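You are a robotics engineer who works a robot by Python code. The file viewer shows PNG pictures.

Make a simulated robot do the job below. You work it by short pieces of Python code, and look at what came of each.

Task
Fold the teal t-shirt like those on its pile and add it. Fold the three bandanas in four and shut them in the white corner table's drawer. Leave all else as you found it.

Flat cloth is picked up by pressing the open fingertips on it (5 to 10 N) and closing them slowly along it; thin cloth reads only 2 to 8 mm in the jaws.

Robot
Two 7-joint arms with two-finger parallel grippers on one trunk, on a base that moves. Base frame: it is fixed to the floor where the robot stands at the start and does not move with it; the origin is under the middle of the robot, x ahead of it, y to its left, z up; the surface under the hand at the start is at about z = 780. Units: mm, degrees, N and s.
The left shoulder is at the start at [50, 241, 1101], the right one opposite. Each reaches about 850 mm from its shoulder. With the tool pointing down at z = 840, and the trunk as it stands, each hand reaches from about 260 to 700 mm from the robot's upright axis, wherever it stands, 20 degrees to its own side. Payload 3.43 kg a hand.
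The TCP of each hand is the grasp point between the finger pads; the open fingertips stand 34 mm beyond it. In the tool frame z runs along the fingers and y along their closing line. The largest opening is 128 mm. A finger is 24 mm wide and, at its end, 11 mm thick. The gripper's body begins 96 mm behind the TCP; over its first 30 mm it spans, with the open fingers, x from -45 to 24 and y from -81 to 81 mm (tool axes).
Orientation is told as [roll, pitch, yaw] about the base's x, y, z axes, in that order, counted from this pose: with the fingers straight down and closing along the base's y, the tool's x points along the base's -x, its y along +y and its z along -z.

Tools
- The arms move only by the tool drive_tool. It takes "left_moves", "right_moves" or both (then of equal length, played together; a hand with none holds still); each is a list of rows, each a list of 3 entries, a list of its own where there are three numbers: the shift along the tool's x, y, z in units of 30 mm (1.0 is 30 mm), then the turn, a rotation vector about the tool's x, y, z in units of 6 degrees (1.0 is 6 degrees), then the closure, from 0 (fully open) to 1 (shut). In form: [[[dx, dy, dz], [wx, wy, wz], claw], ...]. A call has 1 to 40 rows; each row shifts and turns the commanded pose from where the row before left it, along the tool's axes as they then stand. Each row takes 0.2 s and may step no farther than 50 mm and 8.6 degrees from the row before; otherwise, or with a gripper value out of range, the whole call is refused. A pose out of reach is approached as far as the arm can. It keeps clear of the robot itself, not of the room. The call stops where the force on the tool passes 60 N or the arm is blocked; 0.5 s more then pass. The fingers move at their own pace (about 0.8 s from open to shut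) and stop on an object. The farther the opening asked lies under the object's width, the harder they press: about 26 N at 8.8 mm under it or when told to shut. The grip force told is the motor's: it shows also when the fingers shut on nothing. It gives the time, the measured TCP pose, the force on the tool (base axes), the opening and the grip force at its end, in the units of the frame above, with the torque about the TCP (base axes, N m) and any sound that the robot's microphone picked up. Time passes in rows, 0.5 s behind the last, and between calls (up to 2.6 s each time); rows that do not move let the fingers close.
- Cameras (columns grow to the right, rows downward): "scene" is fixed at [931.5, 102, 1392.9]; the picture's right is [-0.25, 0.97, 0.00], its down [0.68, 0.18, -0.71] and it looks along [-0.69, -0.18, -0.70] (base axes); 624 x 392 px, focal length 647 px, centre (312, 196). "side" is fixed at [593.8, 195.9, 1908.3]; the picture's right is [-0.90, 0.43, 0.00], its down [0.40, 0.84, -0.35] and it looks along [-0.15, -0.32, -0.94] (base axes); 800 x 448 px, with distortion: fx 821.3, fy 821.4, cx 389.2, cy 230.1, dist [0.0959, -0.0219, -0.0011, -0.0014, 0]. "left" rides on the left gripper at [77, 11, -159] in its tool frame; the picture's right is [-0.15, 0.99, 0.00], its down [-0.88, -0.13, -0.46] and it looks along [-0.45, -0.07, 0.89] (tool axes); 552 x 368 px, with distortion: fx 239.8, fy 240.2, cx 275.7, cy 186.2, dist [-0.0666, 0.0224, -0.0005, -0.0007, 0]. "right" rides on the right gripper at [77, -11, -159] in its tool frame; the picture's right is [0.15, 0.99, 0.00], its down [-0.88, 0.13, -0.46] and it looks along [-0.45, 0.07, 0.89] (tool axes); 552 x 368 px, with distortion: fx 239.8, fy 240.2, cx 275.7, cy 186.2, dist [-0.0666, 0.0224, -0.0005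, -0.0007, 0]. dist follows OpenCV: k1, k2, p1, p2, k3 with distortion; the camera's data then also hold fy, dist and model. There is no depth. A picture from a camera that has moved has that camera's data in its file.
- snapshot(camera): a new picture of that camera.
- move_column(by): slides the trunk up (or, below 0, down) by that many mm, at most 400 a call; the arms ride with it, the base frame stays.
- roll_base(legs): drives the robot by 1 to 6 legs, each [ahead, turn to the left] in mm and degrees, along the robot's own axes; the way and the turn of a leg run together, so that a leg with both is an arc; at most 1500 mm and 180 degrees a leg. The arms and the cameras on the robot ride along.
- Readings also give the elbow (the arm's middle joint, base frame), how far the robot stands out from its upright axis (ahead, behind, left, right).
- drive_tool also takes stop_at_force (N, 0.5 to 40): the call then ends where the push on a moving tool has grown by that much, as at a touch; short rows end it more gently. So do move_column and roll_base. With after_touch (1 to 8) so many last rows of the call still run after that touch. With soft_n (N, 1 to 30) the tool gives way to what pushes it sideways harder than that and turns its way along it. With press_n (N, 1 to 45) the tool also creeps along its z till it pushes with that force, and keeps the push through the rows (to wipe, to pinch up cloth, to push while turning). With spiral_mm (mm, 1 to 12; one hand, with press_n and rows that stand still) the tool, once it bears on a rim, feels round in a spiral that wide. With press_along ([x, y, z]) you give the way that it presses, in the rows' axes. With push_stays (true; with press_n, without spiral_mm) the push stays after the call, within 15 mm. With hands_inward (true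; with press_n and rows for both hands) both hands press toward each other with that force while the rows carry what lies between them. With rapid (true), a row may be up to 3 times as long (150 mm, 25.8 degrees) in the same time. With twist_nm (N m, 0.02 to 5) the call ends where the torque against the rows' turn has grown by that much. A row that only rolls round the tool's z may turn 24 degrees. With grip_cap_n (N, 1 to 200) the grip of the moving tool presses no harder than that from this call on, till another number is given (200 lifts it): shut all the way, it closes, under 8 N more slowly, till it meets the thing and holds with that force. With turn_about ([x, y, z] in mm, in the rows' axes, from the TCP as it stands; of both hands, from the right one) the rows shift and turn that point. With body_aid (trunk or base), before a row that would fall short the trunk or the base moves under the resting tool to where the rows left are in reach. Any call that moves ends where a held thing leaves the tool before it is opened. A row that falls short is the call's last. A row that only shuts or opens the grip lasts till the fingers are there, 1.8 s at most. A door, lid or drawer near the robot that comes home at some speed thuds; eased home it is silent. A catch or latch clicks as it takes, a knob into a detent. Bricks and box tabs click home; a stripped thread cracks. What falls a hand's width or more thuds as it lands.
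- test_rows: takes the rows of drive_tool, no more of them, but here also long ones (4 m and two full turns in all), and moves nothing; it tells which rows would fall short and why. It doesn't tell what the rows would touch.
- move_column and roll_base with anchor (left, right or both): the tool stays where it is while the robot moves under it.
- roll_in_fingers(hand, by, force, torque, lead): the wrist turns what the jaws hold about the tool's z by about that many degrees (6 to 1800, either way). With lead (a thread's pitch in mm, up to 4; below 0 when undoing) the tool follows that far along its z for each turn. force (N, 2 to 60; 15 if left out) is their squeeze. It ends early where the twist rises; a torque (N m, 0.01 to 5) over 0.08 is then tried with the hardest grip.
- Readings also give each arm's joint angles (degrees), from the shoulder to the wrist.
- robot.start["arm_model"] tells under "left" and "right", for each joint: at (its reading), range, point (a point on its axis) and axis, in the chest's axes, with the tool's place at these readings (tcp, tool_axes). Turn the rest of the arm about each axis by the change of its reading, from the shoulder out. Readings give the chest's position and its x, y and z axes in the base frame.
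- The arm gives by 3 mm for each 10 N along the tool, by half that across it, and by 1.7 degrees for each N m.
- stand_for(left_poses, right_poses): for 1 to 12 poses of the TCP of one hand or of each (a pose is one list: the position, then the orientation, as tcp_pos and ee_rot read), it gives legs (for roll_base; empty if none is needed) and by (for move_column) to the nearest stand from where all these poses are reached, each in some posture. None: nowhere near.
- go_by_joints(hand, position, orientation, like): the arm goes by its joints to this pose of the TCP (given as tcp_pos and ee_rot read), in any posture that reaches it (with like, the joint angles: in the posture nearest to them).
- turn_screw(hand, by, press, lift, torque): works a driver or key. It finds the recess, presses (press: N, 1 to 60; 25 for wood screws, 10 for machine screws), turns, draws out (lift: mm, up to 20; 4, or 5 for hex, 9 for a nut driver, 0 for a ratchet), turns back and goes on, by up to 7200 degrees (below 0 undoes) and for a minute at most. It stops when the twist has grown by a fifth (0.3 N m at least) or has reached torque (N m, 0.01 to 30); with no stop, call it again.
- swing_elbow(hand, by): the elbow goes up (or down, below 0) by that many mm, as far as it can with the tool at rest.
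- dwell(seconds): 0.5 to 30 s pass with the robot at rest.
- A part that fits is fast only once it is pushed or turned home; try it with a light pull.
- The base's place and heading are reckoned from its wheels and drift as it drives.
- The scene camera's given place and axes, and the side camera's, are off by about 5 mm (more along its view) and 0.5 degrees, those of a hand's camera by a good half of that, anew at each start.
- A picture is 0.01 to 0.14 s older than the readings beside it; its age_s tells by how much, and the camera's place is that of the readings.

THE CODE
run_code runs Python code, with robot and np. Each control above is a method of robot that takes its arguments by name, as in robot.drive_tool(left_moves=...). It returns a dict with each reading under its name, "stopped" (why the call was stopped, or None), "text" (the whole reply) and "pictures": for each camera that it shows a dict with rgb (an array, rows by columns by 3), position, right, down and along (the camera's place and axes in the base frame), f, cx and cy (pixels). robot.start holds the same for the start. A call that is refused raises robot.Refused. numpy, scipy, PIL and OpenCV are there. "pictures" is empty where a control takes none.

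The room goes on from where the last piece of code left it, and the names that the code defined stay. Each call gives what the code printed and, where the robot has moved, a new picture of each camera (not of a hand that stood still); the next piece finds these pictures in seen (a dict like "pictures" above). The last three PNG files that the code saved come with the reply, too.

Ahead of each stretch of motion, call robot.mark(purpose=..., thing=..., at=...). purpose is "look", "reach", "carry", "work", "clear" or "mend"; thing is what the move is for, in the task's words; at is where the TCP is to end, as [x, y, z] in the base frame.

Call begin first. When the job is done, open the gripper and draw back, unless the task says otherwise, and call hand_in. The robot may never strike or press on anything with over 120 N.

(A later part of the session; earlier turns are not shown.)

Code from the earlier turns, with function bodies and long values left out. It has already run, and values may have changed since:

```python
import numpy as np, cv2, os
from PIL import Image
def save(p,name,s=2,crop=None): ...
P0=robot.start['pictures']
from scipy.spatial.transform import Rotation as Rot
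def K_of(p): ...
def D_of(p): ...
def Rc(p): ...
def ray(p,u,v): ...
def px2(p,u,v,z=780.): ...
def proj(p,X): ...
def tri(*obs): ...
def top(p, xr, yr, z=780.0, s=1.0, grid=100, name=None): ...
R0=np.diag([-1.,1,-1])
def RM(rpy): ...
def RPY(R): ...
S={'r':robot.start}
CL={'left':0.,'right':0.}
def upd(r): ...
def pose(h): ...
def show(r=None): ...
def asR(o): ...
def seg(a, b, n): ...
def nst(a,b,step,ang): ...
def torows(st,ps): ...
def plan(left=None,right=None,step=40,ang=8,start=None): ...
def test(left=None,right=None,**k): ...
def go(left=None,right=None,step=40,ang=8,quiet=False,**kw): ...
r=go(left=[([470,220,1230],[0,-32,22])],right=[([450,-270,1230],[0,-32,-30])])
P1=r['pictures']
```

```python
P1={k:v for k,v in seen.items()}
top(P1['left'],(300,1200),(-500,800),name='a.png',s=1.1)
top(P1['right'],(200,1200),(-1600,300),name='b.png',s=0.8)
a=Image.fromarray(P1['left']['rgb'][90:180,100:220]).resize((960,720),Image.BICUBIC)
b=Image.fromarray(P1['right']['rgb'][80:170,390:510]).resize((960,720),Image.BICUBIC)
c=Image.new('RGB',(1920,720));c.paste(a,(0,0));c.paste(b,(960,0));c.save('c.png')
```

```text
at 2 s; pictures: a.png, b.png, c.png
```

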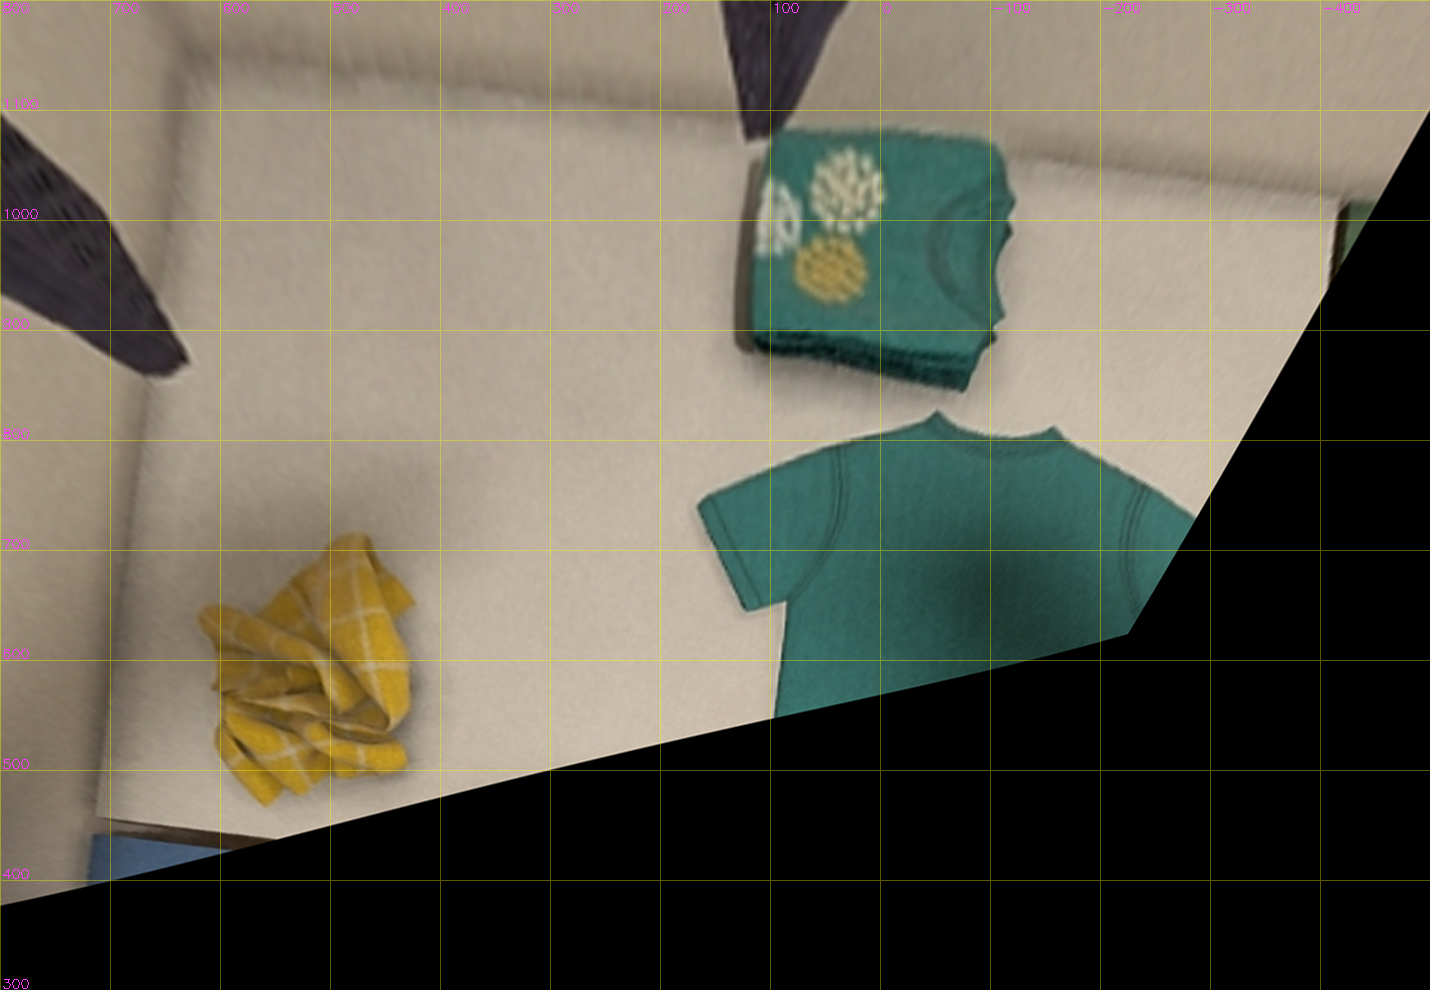

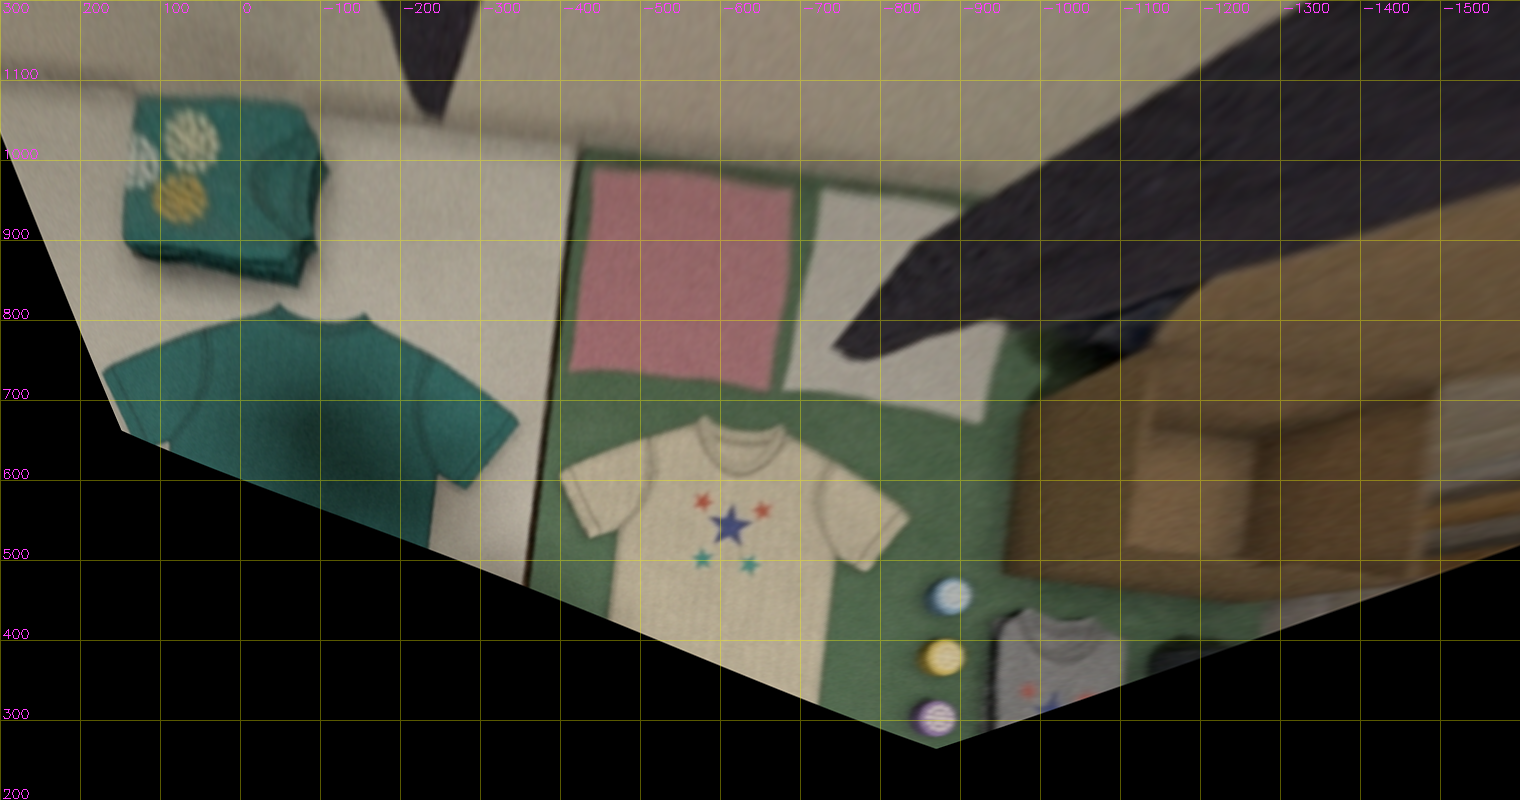

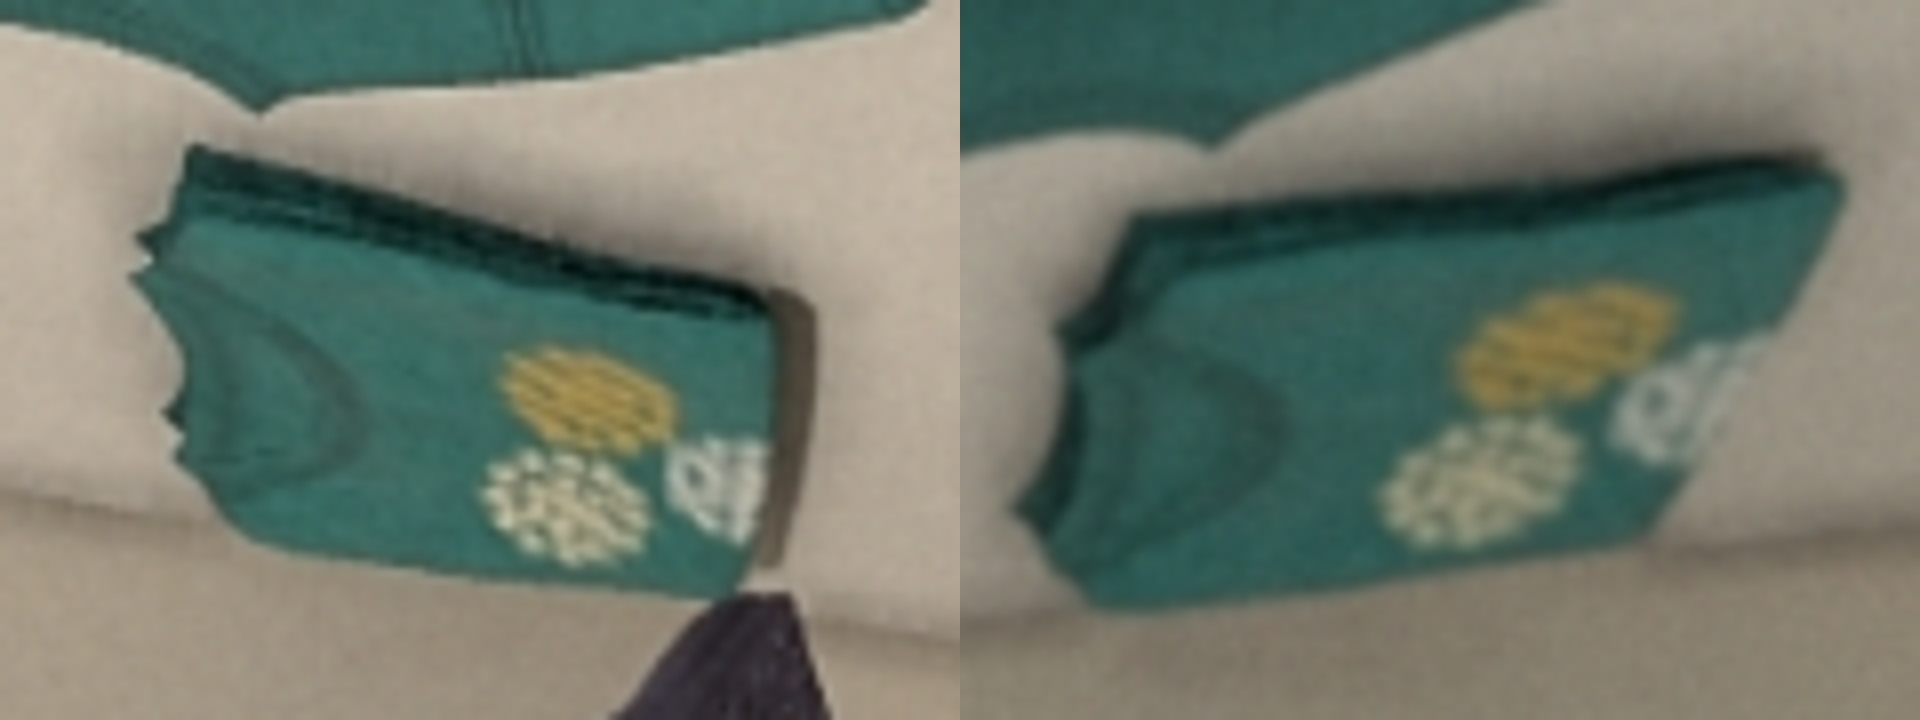

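```python
L,Rr=P1['left'],P1['right']
def cl(x,y): return (L,100+x/8-0.5,90+y/8-0.5)
def cr(x,y): return (Rr,390+(x-960)/8-0.5,80+y/8-0.5)
np.set_printoptions(precision=1,suppress=True)
for n,a,b in [('yellow',(588,398),(1568,342)),('cream',(565,505),(1480,482)),('neck low',(368,418),(1295,432)),('far fold corner',(735,598),(1650,530)),('near fold corner',(775,322),(1842,190)),('near shoulder top',(180,220),(1160,275)),('near shoulder bottom',(192,146),(1133,215)),('far shoulder',(245,540),(1095,605)),('flat neck L',(262,114),(1212,155))]:
    print(n,*tri(cl(*a),cr(*b)))
print('handle',tri((P0['left'],97,94),(P0['right'],357,104),(P0['side'],459,270)), tri((P0['left'],171,92),(P0['right'],411,120),(P0['side'],486,342)))
print('handle root',tri((P0['left'],103,116),(P0['right'],349,120)), tri((P0['left'],175,113),(P0['right'],404,137)))
# outline of flat shirt
sd=P1['side']
for n,(u,v) in dict(hemR=(418.5,198),armR=(248,250),slvRlow=(251,225),slvRup=(181,209),shR=(152,296),neckR=(136,367),neckL=(153,443)).items(): print(n,px2(sd,u,v,783))
for n,(u,v) in dict(armL=(182,52),slvLlow=(198.5,51),slvLup=(215.5,90.5),shL=(166,99),neckL=(132,104),neckR=(86.5,93.5)).items(): print(n,px2(L,u,v,783))
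print('hem',px2(P0['left'],237.5,122,783),px2(P0['right'],301,115,783),px2(P0['right'],478,168,783))
# robot belly front: scene & side
save(P1['scene'],'a.png',2.5);save(P1['side'],'b.png',2)
```

```text
yellow [901.   55.  823.4] [np.float64(1.2997434683055125), np.float64(1.2997434683054174)]
cream [967.9  40.6 822.4] [np.float64(0.5589411878527039), np.float64(0.5589411878525611)]
neck low [923.4 -24.1 823. ] [np.float64(2.6082510852806577), np.float64(2.608251085280771)]
far fold corner [1016.9  104.1  822.7] [np.float64(2.1900569488549007), np.float64(2.190056948855131)]
near fold corner [860.2 121.1 816.7] [np.float64(0.7950423619106327), np.float64(0.7950423619105079)]
near shoulder top [841.2 -70.4 814.9] [np.float64(2.938885839427103), np.float64(2.9388858394272193)]
near shoulder bottom [837.6 -73.  785.9] [np.float64(1.1808308554700337), np.float64(1.1808308554700617)]
far shoulder [1012.1  -86.1  818.3] [np.float64(2.3911094871979723), np.float64(2.391109487198183)]
flat neck L [822.7 -48.9 782.2] [np.float64(1.289834267027564), np.float64(1.2898342670274126)]
handle (array([ 328.1, -107.7,  706.8]), [np.float64(1.742670776980157), np.float64(3.491090983117577), np.float64(3.2299738123676387)]) (array([342.2,   7.5, 703.2]), [np.float64(3.4432735420833946), np.float64(5.364757329531229), np.float64(2.4273430000767604)])
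handle root (array([ 359.3, -112.3,  705.9]), [np.float64(3.0957371671572695), np.float64(3.095737167157287)]) (array([373.6,   5.8, 706.6]), [np.float64(2.9547334919078407), np.float64(2.9547334919078008)])
hemR [ 349.6 -217.   783. ]
armR [ 608.7 -249.3  783. ]
slvRlow [ 590.2 -283.5  783. ]
slvRup [ 673.  -350.6  783. ]
shR [ 755.5 -243.1  783. ]
neckR [ 808.2 -157.1  783. ]
neckL [820.5 -51.8 783. ]
armL [652.6  87.5 783. ]
slvLlow [643.1 123.2 783. ]
slvLup [741.1 166.4 783. ]
shL [792.   40.1 783. ]
neckL [824.7 -49.8 783. ]
neckR [ 809.4 -153.7  783. ]
hem [390.8 114.2 783. ] [ 348.2 -214.3  783. ] [388.  117.6 783. ]
at 2 s; pictures: a.png, b.png
```

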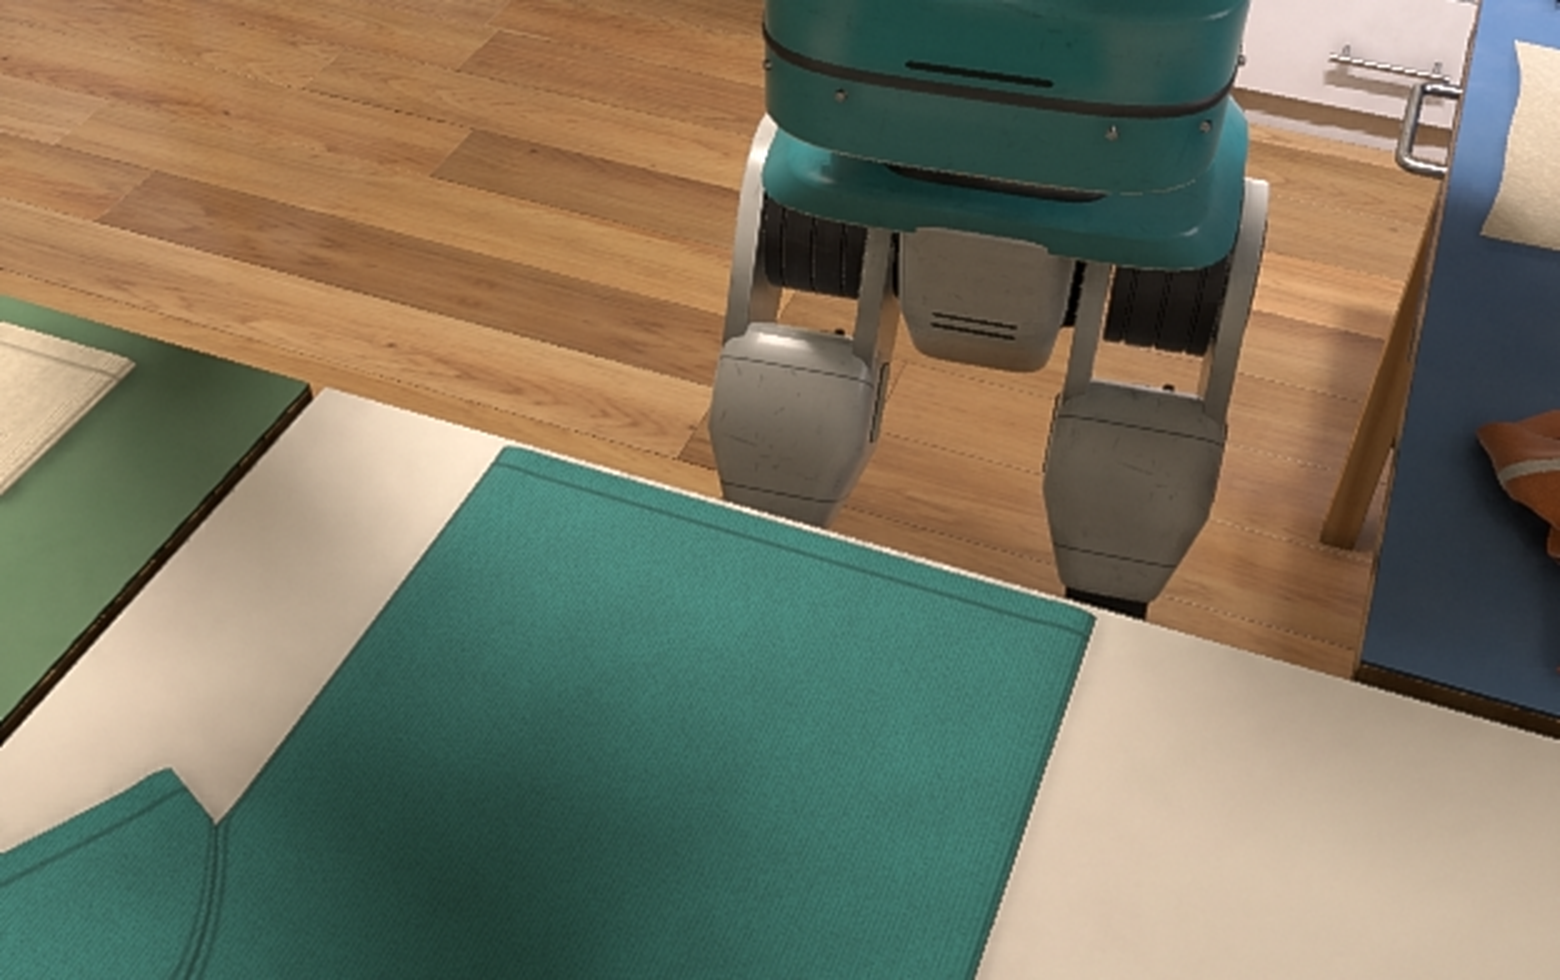

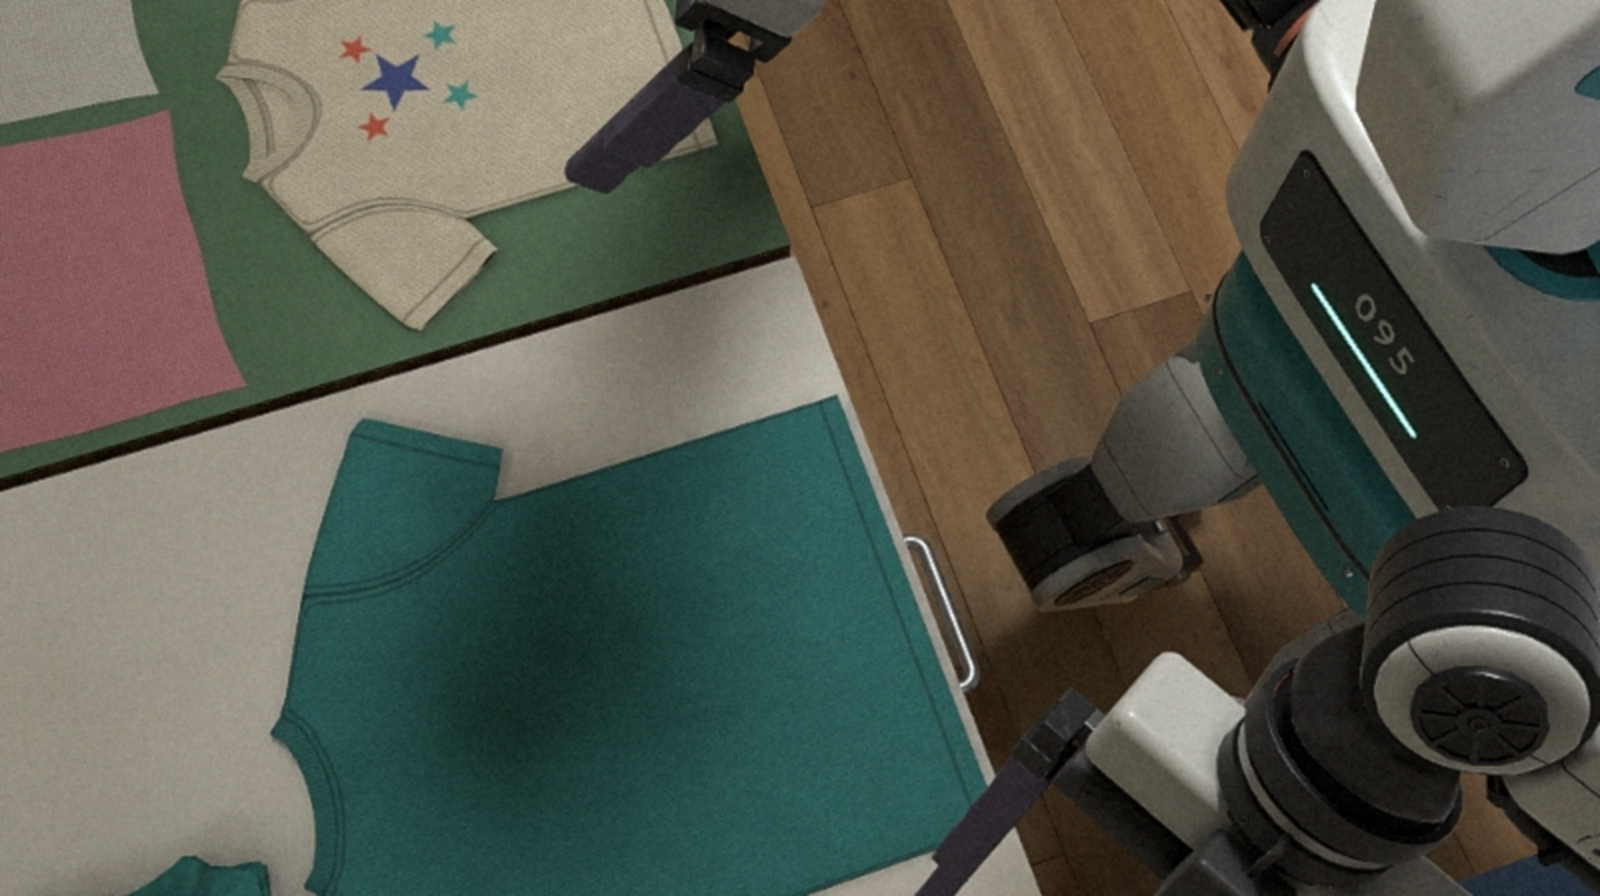

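```python
print(tri((P1['scene'],335.5,38),(P1['side'],610,186)),tri((P1['scene'],444.5,53),(P1['side'],674,287)))
print('knee',tri((P0['side'],548,297),(P0['right'],407,24)))
from scipy.optimize import least_squares
AM=robot.start['arm_model']
def fk(h,q):
    m=AM[h];R=np.eye(3);t=np.zeros(3);pts=[]
    for i in range(7):
        p=np.array(m['point'][i]);a=np.array(m['axis'][i]);a=a/np.linalg.norm(a)
        pts.append(R@p+t)
        Q=Rot.from_rotvec(a*np.radians(q[i]-m['at'][i])).as_matrix()
        t=R@(p-Q@p)+t;R=R@Q
    return R@np.array(m['tcp'])+t,R@np.array(m['tool_axes']).T,pts
for h in('left','right'):
    p,R,pts=fk(h,S['r'][h+'_joint angles']);print(p+S['r']['chest position'],RPY(R),pts[3]+S['r']['chest position'])
def ik(h,p,R,base=(0,0,0),cz=1100.6,q0=None):
    B=Rot.from_euler('z',base[2],degrees=True).as_matrix()
    pc=B.T@(np.array(p,float)-[base[0],base[1],cz]);Rc_=B.T@asR(R)
    q0=np.array(AM[h]['at'] if q0 is None else q0,float);lo,hi=np.array(AM[h]['range']).T
    def f(q):
        a,A,_=fk(h,q);return np.r_[a-pc,Rot.from_matrix(A.T@Rc_).as_rotvec()*300,(q-q0)*0.01]
    s=least_squares(f,np.clip(q0,lo+3,hi-3),bounds=(lo+2,hi-2),max_nfev=60)
    a,A,pts=fk(h,s.x);return s.x,np.linalg.norm(s.fun[:6]),pts
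# table frame
TH=-7.0
ea=np.array([np.cos(np.radians(TH)),np.sin(np.radians(TH)),0]);eb=np.array([-ea[1],ea[0],0]);ez=np.array([0,0,1.])
H0=np.array([369.,-50.5,0])
def W(a,b,z): return H0+a*ea+b*eb+z*ez
def AB(p): d=np.array(p,float)-H0;return np.array([d@ea,d@eb,d[2]])
for n,p in dict(hemR=(349,-216),hemL=(389.5,115),armR=(608.7,-249.3),armL=(652.6,87.5),slR=(590.2,-283.5),suR=(673,-350.6),slL=(643,123),suL=(741,166.4),shR=(755.5,-243),shL=(792,40),nR=(808.8,-155.5),nL=(822.7,-50.5),pile1=(1016.9,104),pile2=(860,121),pile3=(841,-70),pile4=(1012,-86),pn=(923,-24),h1=(328,-108),h2=(342,7.5),tabR=(324,-335),tabL=(458,710),wall=(1018,-410),wall2=(1150,630),blue=(380,240),blue2=(60,280),robot=(0,0)).items(): print(n,AB([*p,0])[:2])
```

```text
(array([140.6, -72.5, 906.7]), [np.float64(5.532075577334097), np.float64(5.532075577334055)]) (array([140.7,  81.3, 906.5]), [np.float64(5.523856512117537), np.float64(5.523856512117546)])
knee (array([187.2, -27.6, 625.3]), [np.float64(15.285511302815861), np.float64(15.285511302815799)])
[ 470.5  219.9 1229.7] [  0.1 -31.8  22.1] [ 208.8  406.4 1310.6]
[ 449.8 -270.4 1230.2] [ -0.2 -32.  -30.1] [ 188.4 -432.  1303.3]
hemR [   0.3 -166.7]
hemL [  0.2 166.8]
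armR [ 262.1 -168.1]
armL [264.7 171.5]
slR [ 247.9 -204.3]
suR [ 338.3 -260.8]
slL [250.8 205.6]
suL [342.8 260.6]
shR [ 407.1 -144. ]
shL [408.8 141.4]
nR [449.3 -50.6]
nL [450.3  55.3]
pile1 [624.2 232.3]
pile2 [466.4 230.1]
pile3 [470.9  38.2]
pile4 [642.5  43.1]
pn [546.6  93.8]
h1 [-33.7 -62.1]
h2 [-33.9  54.3]
tabR [ -10.  -287.9]
tabL [ -4.3 765.7]
wall [ 688.  -277.7]
wall2 [692.2 770.6]
blue [-24.5 289.7]
blue2 [-347.   290.4]
robot [-372.4    5.2]
at 2 s; pictures: none, as the robot has not moved
```

```python
def OR(yaw=0,fwd=0,side=0):
    # yaw about the fingers first (table frame), then lean: fwd>0 fingers point to +a, side>0 fingers point to +b
    return Rot.from_euler('z',TH,degrees=True).as_matrix()@Rot.from_euler('x',side,degrees=True).as_matrix()@Rot.from_euler('y',-fwd,degrees=True).as_matrix()@Rot.from_euler('z',yaw,degrees=True).as_matrix()@R0
def T(a,b,z,R): return W(a,b,z)-34*R[:,2]   # TCP for fingertip at (a,b,z)
def chk(h,a,b,z,R,ba,bb=5,bh=TH,cz=1100.6,q0=None):
    B=W(ba,bb,0);q,e,pts=ik(h,T(a,b,z,R),R,(B[0],B[1],bh),cz,q0);print(h,(a,b,z),'err %.1f'%e,q.round(),'elbow',pts[3].round(),'wrist',pts[5].round());return q
ba=-250
for args in [('right',330,-230,783,OR()),('right',330,-100,890,OR(0,8)),('right',330,35,795,OR(0,15)),('left',25,-145,783,OR()),('left',25,-50,795,OR(0,0,-40)),
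             ('left',330,230,783,OR()),('left',330,-35,795,OR(0,15)),('right',25,145,783,OR()),('right',25,50,795,OR(0,0,40)),
             ('left',420,60,783,OR(-90,15,-10)),('right',420,-60,783,OR(90,15,10)),('left',420,60,783,OR(90,15,-10))]:
    chk(*args,ba)
B=W(ba,5,0);print(B)
print(robot.stand_for(left_poses=[[*T(25,-145,783,OR()),*RPY(OR())],[*T(330,-35,795,OR(0,15)),*RPY(OR(0,15))]],right_poses=[[*T(330,-230,783,OR()),*RPY(OR())],[*T(25,145,783,OR()),*RPY(OR())]]))
```

```text
right (330, -230, 783) err 0.0 [  95.   31. -109.   66.  -79.   77. -146.] elbow [ 326. -382.   17.] wrist [ 580. -235.  -48.]
right (330, -100, 890) err 0.0 [ 106.   19. -105.   73.  -79.   80. -128.] elbow [ 339. -326.   75.] wrist [ 542. -105.   57.]
right (330, 35, 795) err 0.0 [  95.    0. -107.   65.  -93.   71. -113.] elbow [ 359. -222.   19.] wrist [510.  30. -45.]
left (25, -145, 783) err 0.0 [ 84. -15. -94.  92. -96.  88. -73.] elbow [343. 142. -33.] wrist [ 275. -150.  -48.]
left (25, -50, 795) err 0.0 [  60.   38.  -84.  134. -118.   57.  -87.] elbow [ 272.  418. -126.] wrist [275. 119. -99.]
left (330, 230, 783) err 0.0 [  86.   31.  -91.   66.  -92.   85. -144.] elbow [326. 383. -22.] wrist [580. 225. -48.]
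left (330, -35, 795) err 0.0 [  88.   -1.  -96.   63. -103.   78. -114.] elbow [360. 218. -14.] wrist [510. -40. -45.]
right (25, 145, 783) err 0.0 [  99.  -15. -105.   94.  -82.   73.  -73.] elbow [ 341. -140.   40.] wrist [275. 140. -48.]
right (25, 50, 795) err 0.1 [  86.   38. -110.  135. -118.   38.  -75.] elbow [ 304. -419.  -25.] wrist [ 275. -129.  -99.]
left (420, 60, 783) err 101.3 [ 112.    6. -145.   85. -101.   24. -170.] elbow [344. 263.  99.] wrist [ 491.   99. -105.]
right (420, -60, 783) err 101.7 [ 112.    8. -145.   86. -102.   24. -170.] elbow [ 343. -271.   99.] wrist [ 491. -107. -105.]
left (420, 60, 783) err 0.0 [ 83.  10. -88.  49. -98.  68. -49.] elbow [356. 275. -38.] wrist [600. 100. -61.]
[121.5 -15.1   0. ]
{'stopped': None, 'text': 'legs: [[0.0, -45.0], [106.1, 0.0], [0.0, 45.0]]\nby: 0.0', 'legs': [[0.0, -45.0], [106.1, 0.0], [0.0, 45.0]], 'by': 0.0, 'pictures': {}}
at 2 s; pictures: scene, side
```

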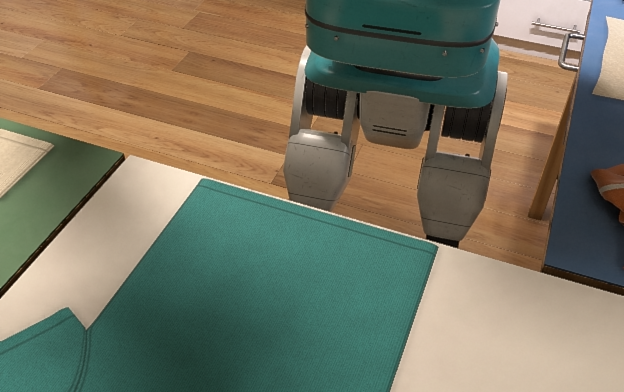

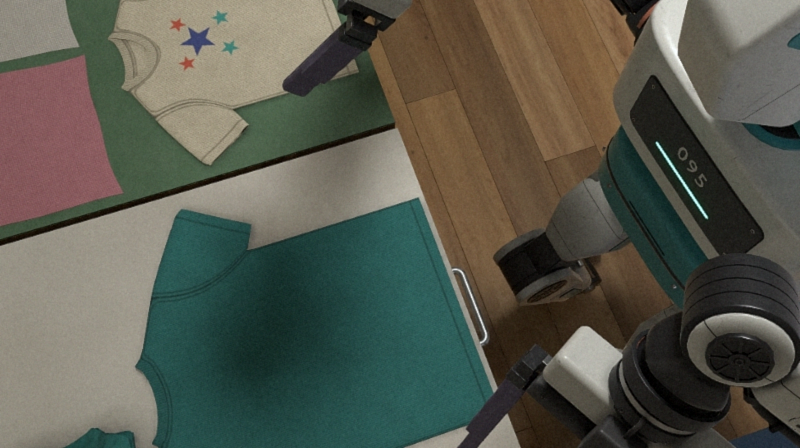

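```python
robot.mark(purpose="reach",thing="teal t-shirt",at=list(T(330,-230,790,OR())))
r=upd(robot.roll_base(legs=[[120,-7]]));show(r);print(r['stands out'])
def cw(w): return 1-w/128.
test(left=[(T(25,-143,860,OR()),OR(),cw(40))],right=[(T(330,-230,860,OR()),OR(),cw(40))])
```

```text
t 3.6 stopped: None base [116.1, -9.3, -6.6] chest [120.4, -7.2, 1100.9]
  left [613.7, 155.2, 1229.9] [0.1, -31.9, 15.2] F [1.7, -0.7, 0.0] w 128.0 gf 0.0 q [143.6, 35.9, -98.9, 91.6, -77.6, 104.0, -107.1] el [376.0, 372.0, 1310.0]
  right [534.8, -328.9, 1229.9] [-0.1, -32.0, -37.0] F [0.2, 0.2, -1.5] w 128.0 gf 0.1 q [146.5, 41.5, -101.1, 95.1, -78.3, 108.2, -103.3] el [255.0, -459.0, 1303.0]
[520.0, 280.0, 470.0, 500.0]
14 rows: every row is in reach
at 4 s; pictures: scene, right, left, side
```

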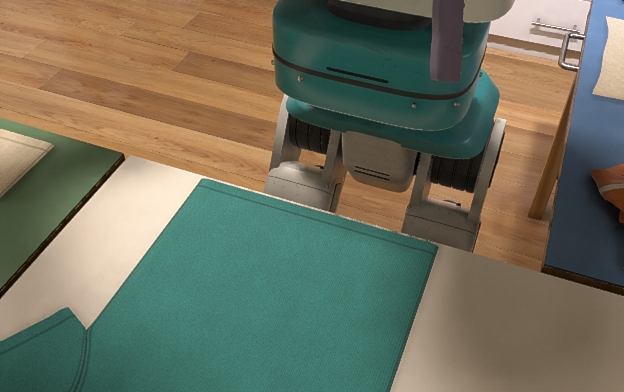

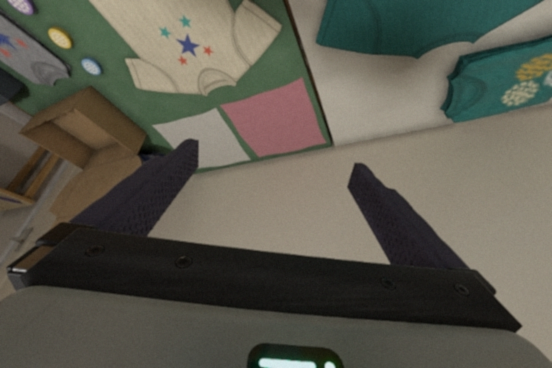

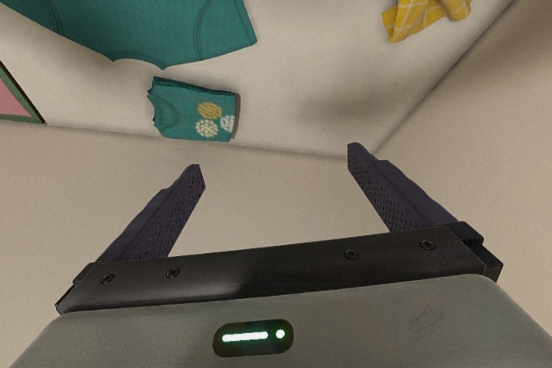

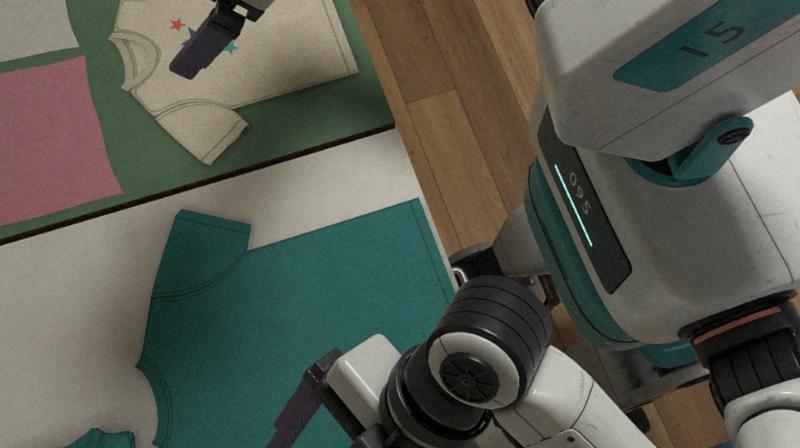

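```python
P2=dict(seen)
def tt(p,ar,br,z=783.,s=2.0,grid=50,name=None,marks=()):
    A=np.arange(ar[1],ar[0],-1/s);Bb=np.arange(br[1],br[0],-1/s)
    Y,X=np.meshgrid(Bb,A);Pw=H0+X.reshape(-1,1)*ea+Y.reshape(-1,1)*eb+z*ez
    uv=proj(p,Pw).astype(np.float32)
    im=np.ascontiguousarray(cv2.remap(np.asarray(p['rgb'],np.uint8),uv[:,0].reshape(X.shape),uv[:,1].reshape(X.shape),cv2.INTER_CUBIC))
    if grid:
        ov=im.copy();xs=range(int(np.ceil(ar[0]/grid))*grid,int(ar[1])+1,grid);ys=range(int(np.ceil(br[0]/grid))*grid,int(br[1])+1,grid)
        for x in xs: r_=int(round((ar[1]-x)*s));cv2.line(ov,(0,r_),(im.shape[1],r_),(255,255,0),1)
        for y in ys: c=int(round((br[1]-y)*s));cv2.line(ov,(c,0),(c,im.shape[0]),(255,255,0),1)
        im=cv2.addWeighted(ov,0.25,im,0.75,0)
        for x in xs: r_=int(round((ar[1]-x)*s));cv2.putText(im,str(x),(2,r_-2),0,0.45,(255,60,255),1)
        for y in ys: c=int(round((br[1]-y)*s));cv2.putText(im,str(y),(c+2,12),0,0.45,(255,60,255),1)
    for m in marks: cv2.drawMarker(im,(int((br[1]-m[1])*s),int((ar[1]-m[0])*s)),(255,0,0),cv2.MARKER_CROSS,12,1)
    if name: Image.fromarray(im).save(name)
    return im
def cat(ims,name):
    h=max(i.shape[0] for i in ims);Image.fromarray(np.hstack([np.pad(i,((0,h-i.shape[0]),(0,6),(0,0))) for i in ims])).save(name)
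def snap(*c): return {k:robot.snapshot(camera=k)['pictures'][k] for k in c}
def tip(h): p,R=pose(h);return AB(p+34*R[:,2])
robot.mark(purpose="reach",thing="teal t-shirt",at=list(T(330,-230,830,OR())))
r=go(left=[(T(25,-143,830,OR()),OR(),cw(40))],right=[(T(330,-230,830,OR()),OR(),cw(40))])
p=snap('left','right')
cat([tt(p['left'],(-60,140),(-280,-40),s=3,grid=20,marks=[(0,-166.7)]),tt(p['right'],(220,420),(-340,-120),s=3,grid=20,marks=[(248,-204),(338,-261),(262,-168)])],'a.png')
```

```text
t 7.6 stopped: None base [116.6, -9.3, -6.6] chest [120.6, -7.3, 1100.2]
  left [375.2, -195.6, 864.7] [0.2, -0.2, -7.0] F [-0.1, 0.3, 0.2] w 39.7 gf 0.0 q [97.2, -16.4, -95.0, 90.7, -83.3, 83.2, -73.7] el [474.0, 86.0, 1135.0]
  right [668.8, -318.5, 864.2] [0.0, -0.2, -7.0] F [-1.0, -0.3, 1.0] w 40.3 gf 0.1 q [100.5, 31.6, -109.6, 67.0, -76.2, 80.6, -147.2] el [392.0, -430.0, 1144.0]
  > left joints allow a turn about the tool's z of: [90.0, -160.0]
  > right joints allow a turn about the tool's z of: [330.0, -20.0]
at 8 s; pictures: scene, right, left, side, a.png
```

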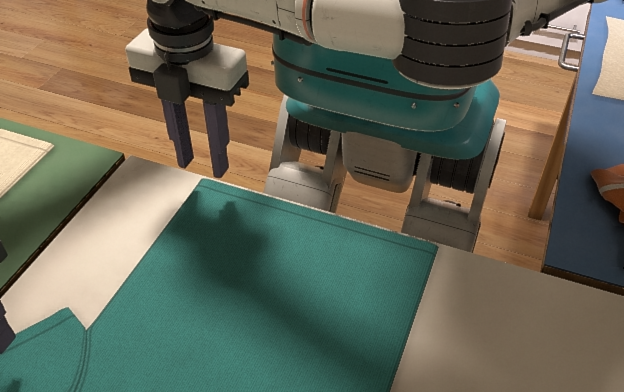

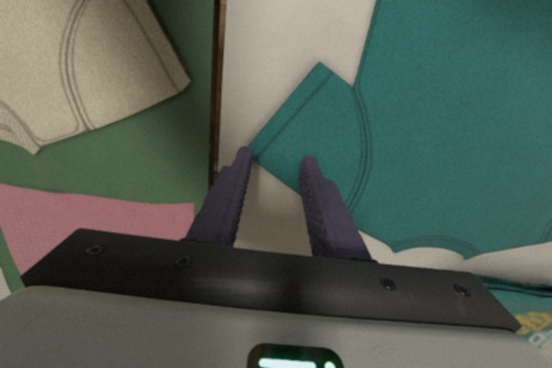

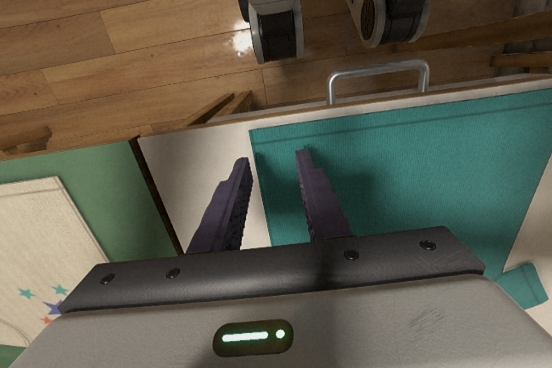

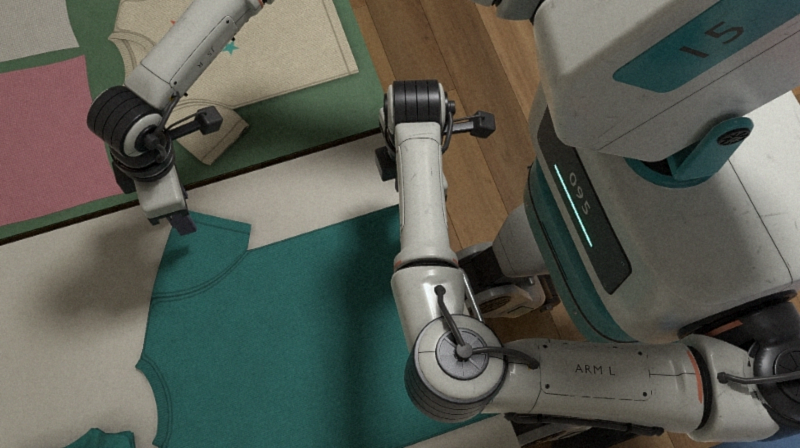

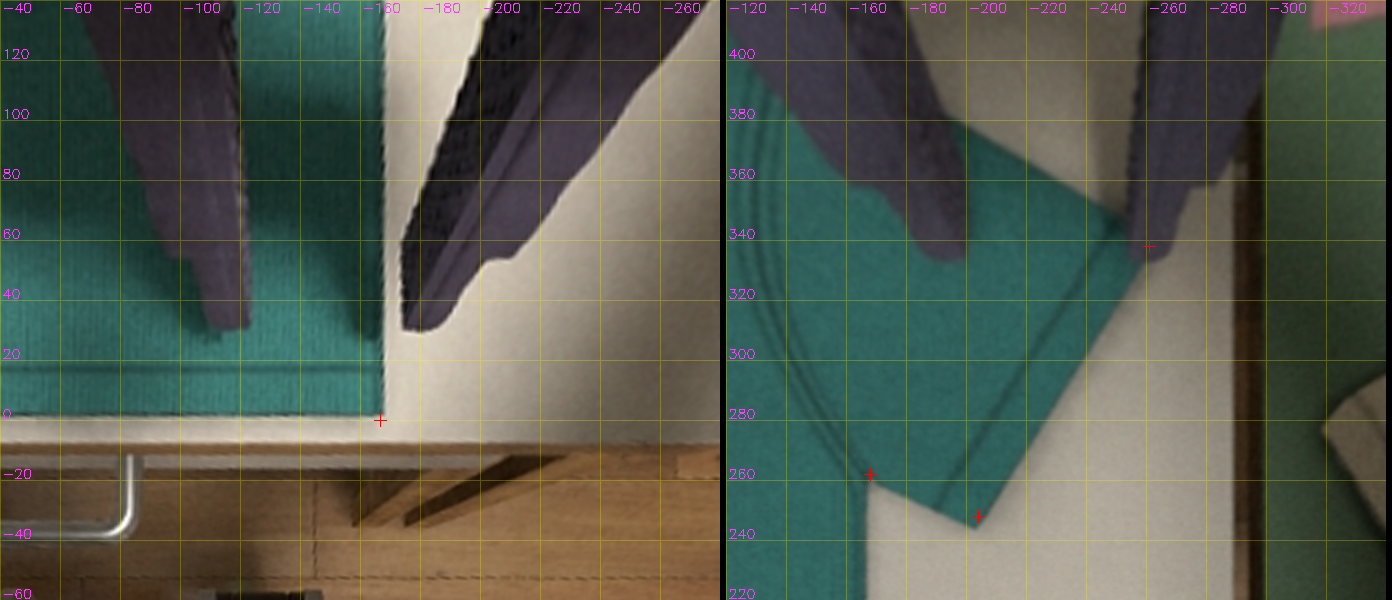

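```python
robot.mark(purpose="reach",thing="teal t-shirt",at=list(T(328,-226,783,OR())))
r=go(left=[(T(22,-140,788,OR()),OR(),cw(40))],right=[(T(328,-226,788,OR()),OR(),cw(40))],step=20)
r=go(left=[(None,None,None,6)],right=[(None,None,None,6)],press_n=7)
print(tip('left'),tip('right'))
```

```text
t 8.5 stopped: None base [116.6, -9.3, -6.6] chest [120.6, -7.1, 1100.2]
  left [373.8, -191.6, 821.3] [0.0, 0.3, -7.0] F [0.3, 0.7, 0.2] w 39.7 gf 0.1 q [93.2, -16.4, -99.9, 91.2, -86.9, 79.0, -73.2] el [476.0, 86.0, 1113.0]
  right [667.2, -314.4, 821.6] [-0.2, 0.3, -6.9] F [-1.0, -1.1, 0.4] w 40.3 gf 0.1 q [96.2, 30.7, -110.4, 66.4, -78.0, 76.9, -146.6] el [398.0, -427.0, 1123.0]
  > left joints allow a turn about the tool's z of: [90.0, -240.0]
  > right joints allow a turn about the tool's z of: [320.0, -20.0]
t 10.0 stopped: None base [116.6, -9.3, -6.6] chest [119.8, -6.8, 1100.3]
  left [373.7, -191.6, 816.1] [0.1, 0.1, -7.0] F [1.6, 1.2, 8.1] w 39.7 gf 0.0 q [92.6, -16.6, -100.6, 90.8, -87.4, 78.7, -73.2] el [475.0, 85.0, 1110.0]
  right [667.1, -314.2, 816.4] [-0.3, 0.2, -6.9] F [-0.6, -1.3, 6.2] w 40.0 gf 0.2 q [95.6, 30.5, -110.4, 66.2, -78.3, 76.3, -146.6] el [398.0, -426.0, 1120.0]
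  > left joints allow a turn about the tool's z of: [100.0, -240.0]
  > right joints allow a turn about the tool's z of: [320.0, -20.0]
[  21.8 -139.4  782.1] [ 327.9 -225.6  782.4]
at 10 s; pictures: scene, right, left, side
```

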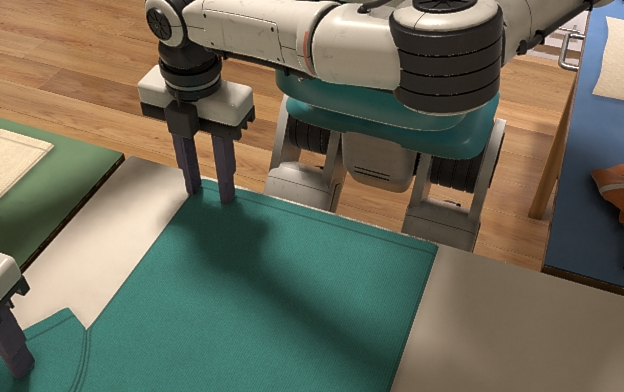

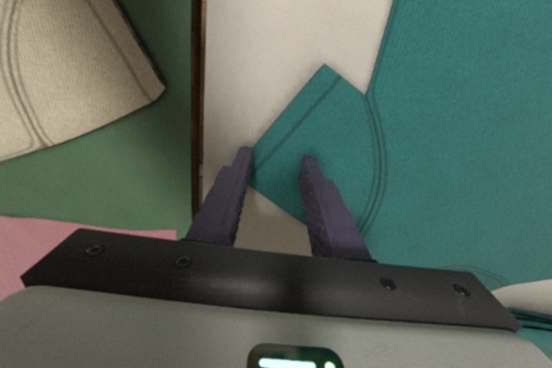

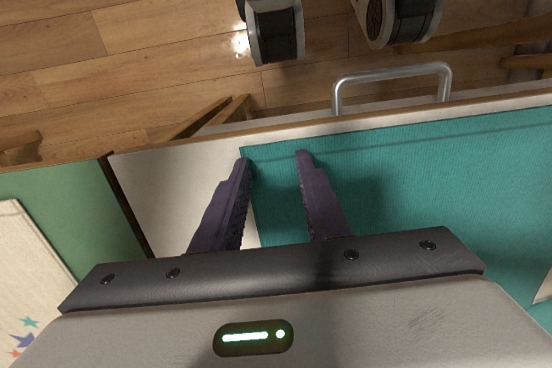

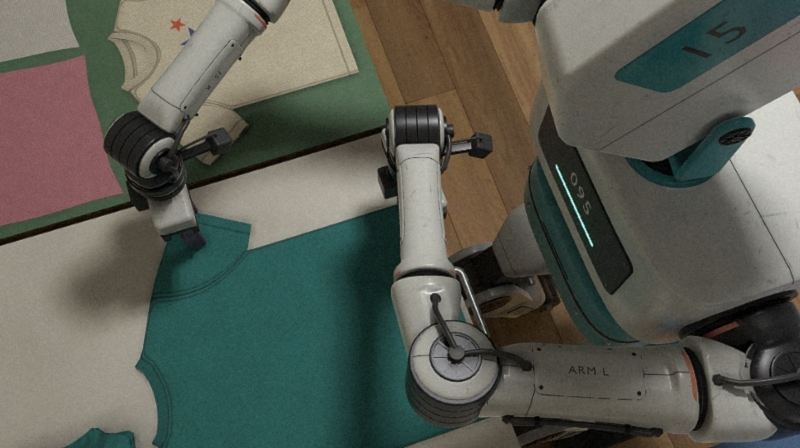

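```python
robot.mark(purpose="work",thing="teal t-shirt",at=list(T(328,-212,783,OR())))
pl,_=pose('left');pr,_=pose('right')
r=go(left=[(pl+13*eb,None,1,8),(None,None,1,2)],right=[(pr+13*eb,None,1,8),(None,None,1,2)],press_n=7)
print(tip('left'),tip('right'))
p=snap('left','right','scene')
z=lambda im,c,s: np.array(Image.fromarray(im['rgb'][c[1]:c[3],c[0]:c[2]]).resize(((c[2]-c[0])*s,(c[3]-c[1])*s),Image.BICUBIC))
zoom=z
cat([zoom(p['left'],(200,100,360,260),4),zoom(p['right'],(200,100,360,260),4),zoom(p['scene'],(150,130,290,260),4)],'a.png')
```

```text
t 12.4 stopped: None base [116.6, -9.3, -6.6] chest [119.7, -7.0, 1100.3]
  left [375.3, -180.0, 816.4] [-0.5, 0.1, -7.1] F [0.4, -0.8, 6.1] w 6.1 gf 3.1 q [92.9, -14.0, -100.7, 94.3, -88.0, 77.9, -72.4] el [481.0, 97.0, 1112.0]
  right [668.8, -302.6, 816.3] [-0.1, 0.1, -6.9] F [-1.4, -3.5, 6.4] w 3.8 gf 25.3 q [95.4, 29.4, -110.0, 66.1, -78.4, 76.3, -145.5] el [402.0, -421.0, 1120.0]
  > left joints allow a turn about the tool's z of: [100.0, -240.0]
  > right joints allow a turn about the tool's z of: [320.0, -20.0]
[  22.  -128.1  782.4] [ 328.2 -213.7  782.3]
at 12 s; pictures: scene, right, left, side, a.png
```

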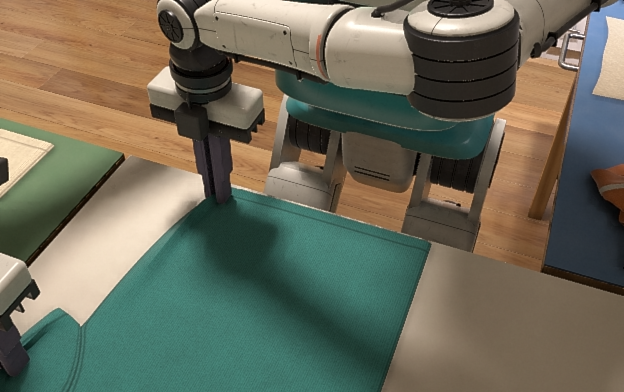

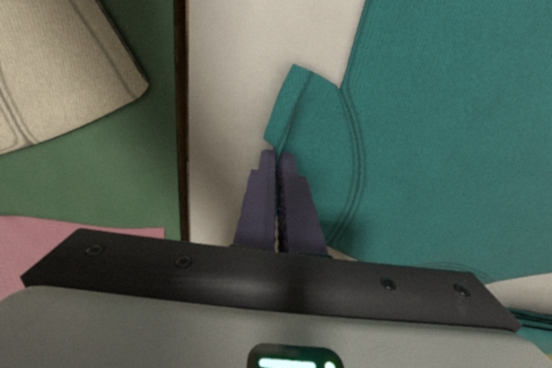

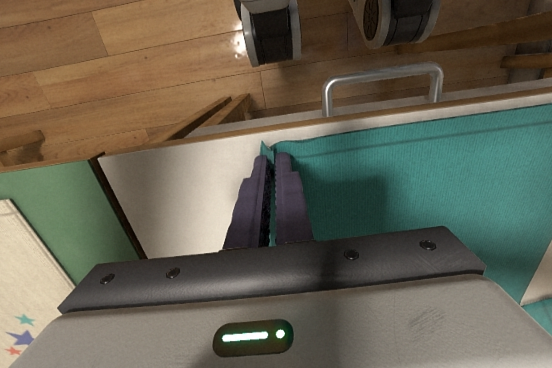

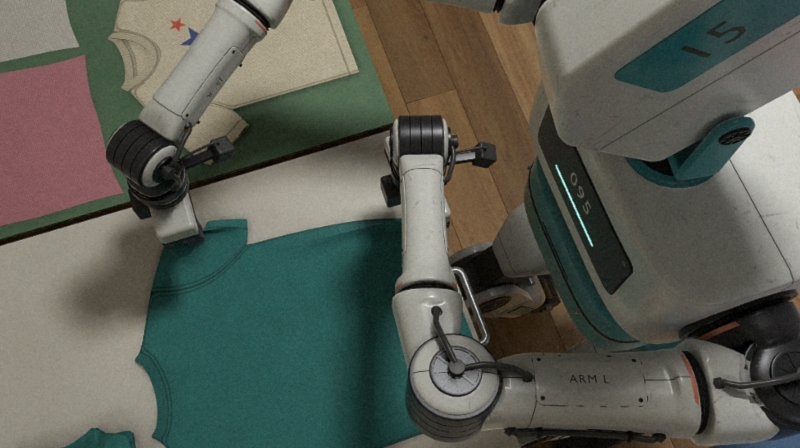

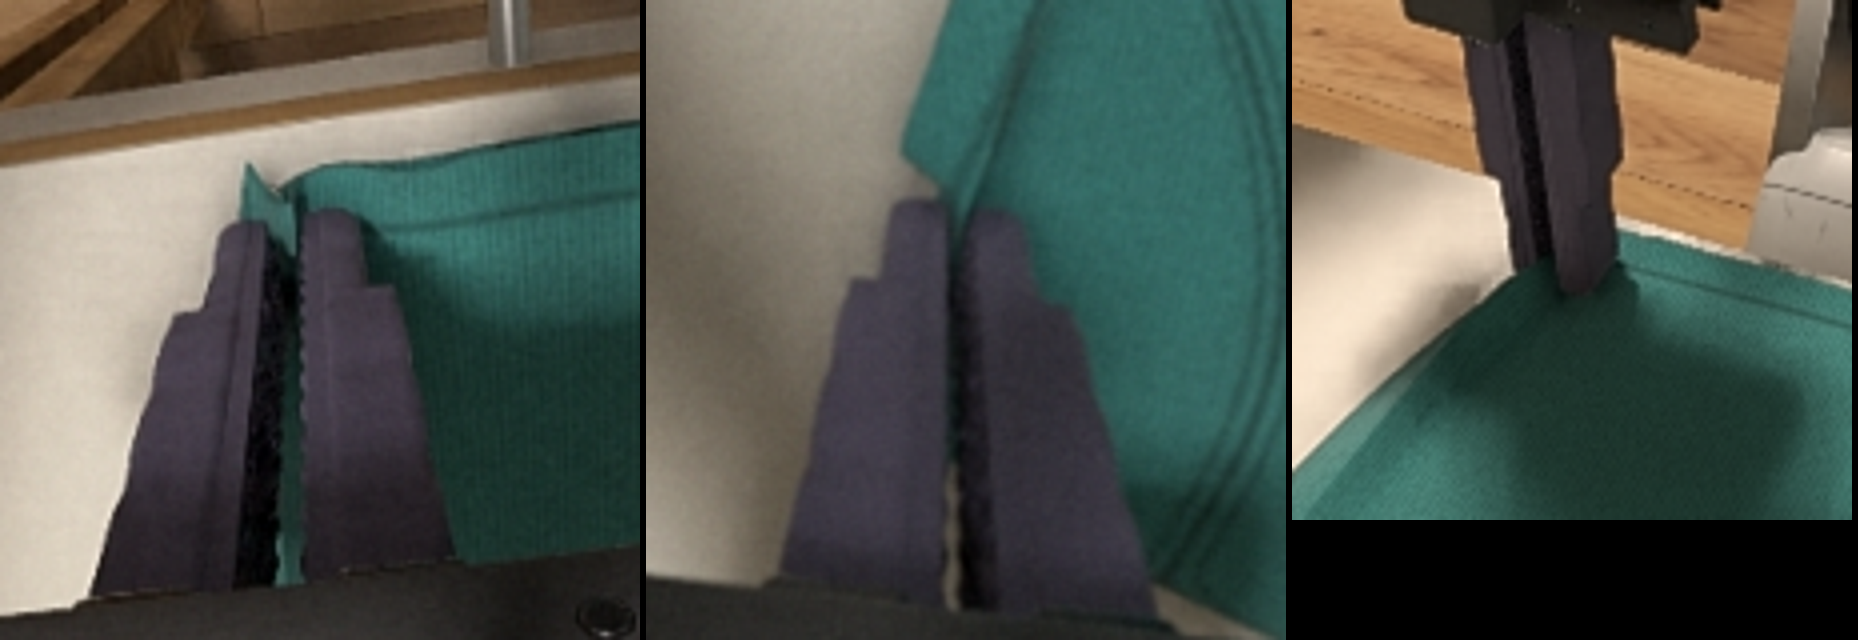

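```python
r=robot.snapshot(camera='scene');print(r['text'])
cat([tt(P2['scene'],(-30,330),(-290,230),s=1.7),tt(seen['scene'],(-30,330),(-290,230),s=1.7)],'a.png')
cat([tt(P1['side'],(100,500),(-290,130),s=2),tt(seen['side'],(100,500),(-290,130),s=2)],'b.png')
```

```text
taken
at 12 s; pictures: a.png, b.png
```

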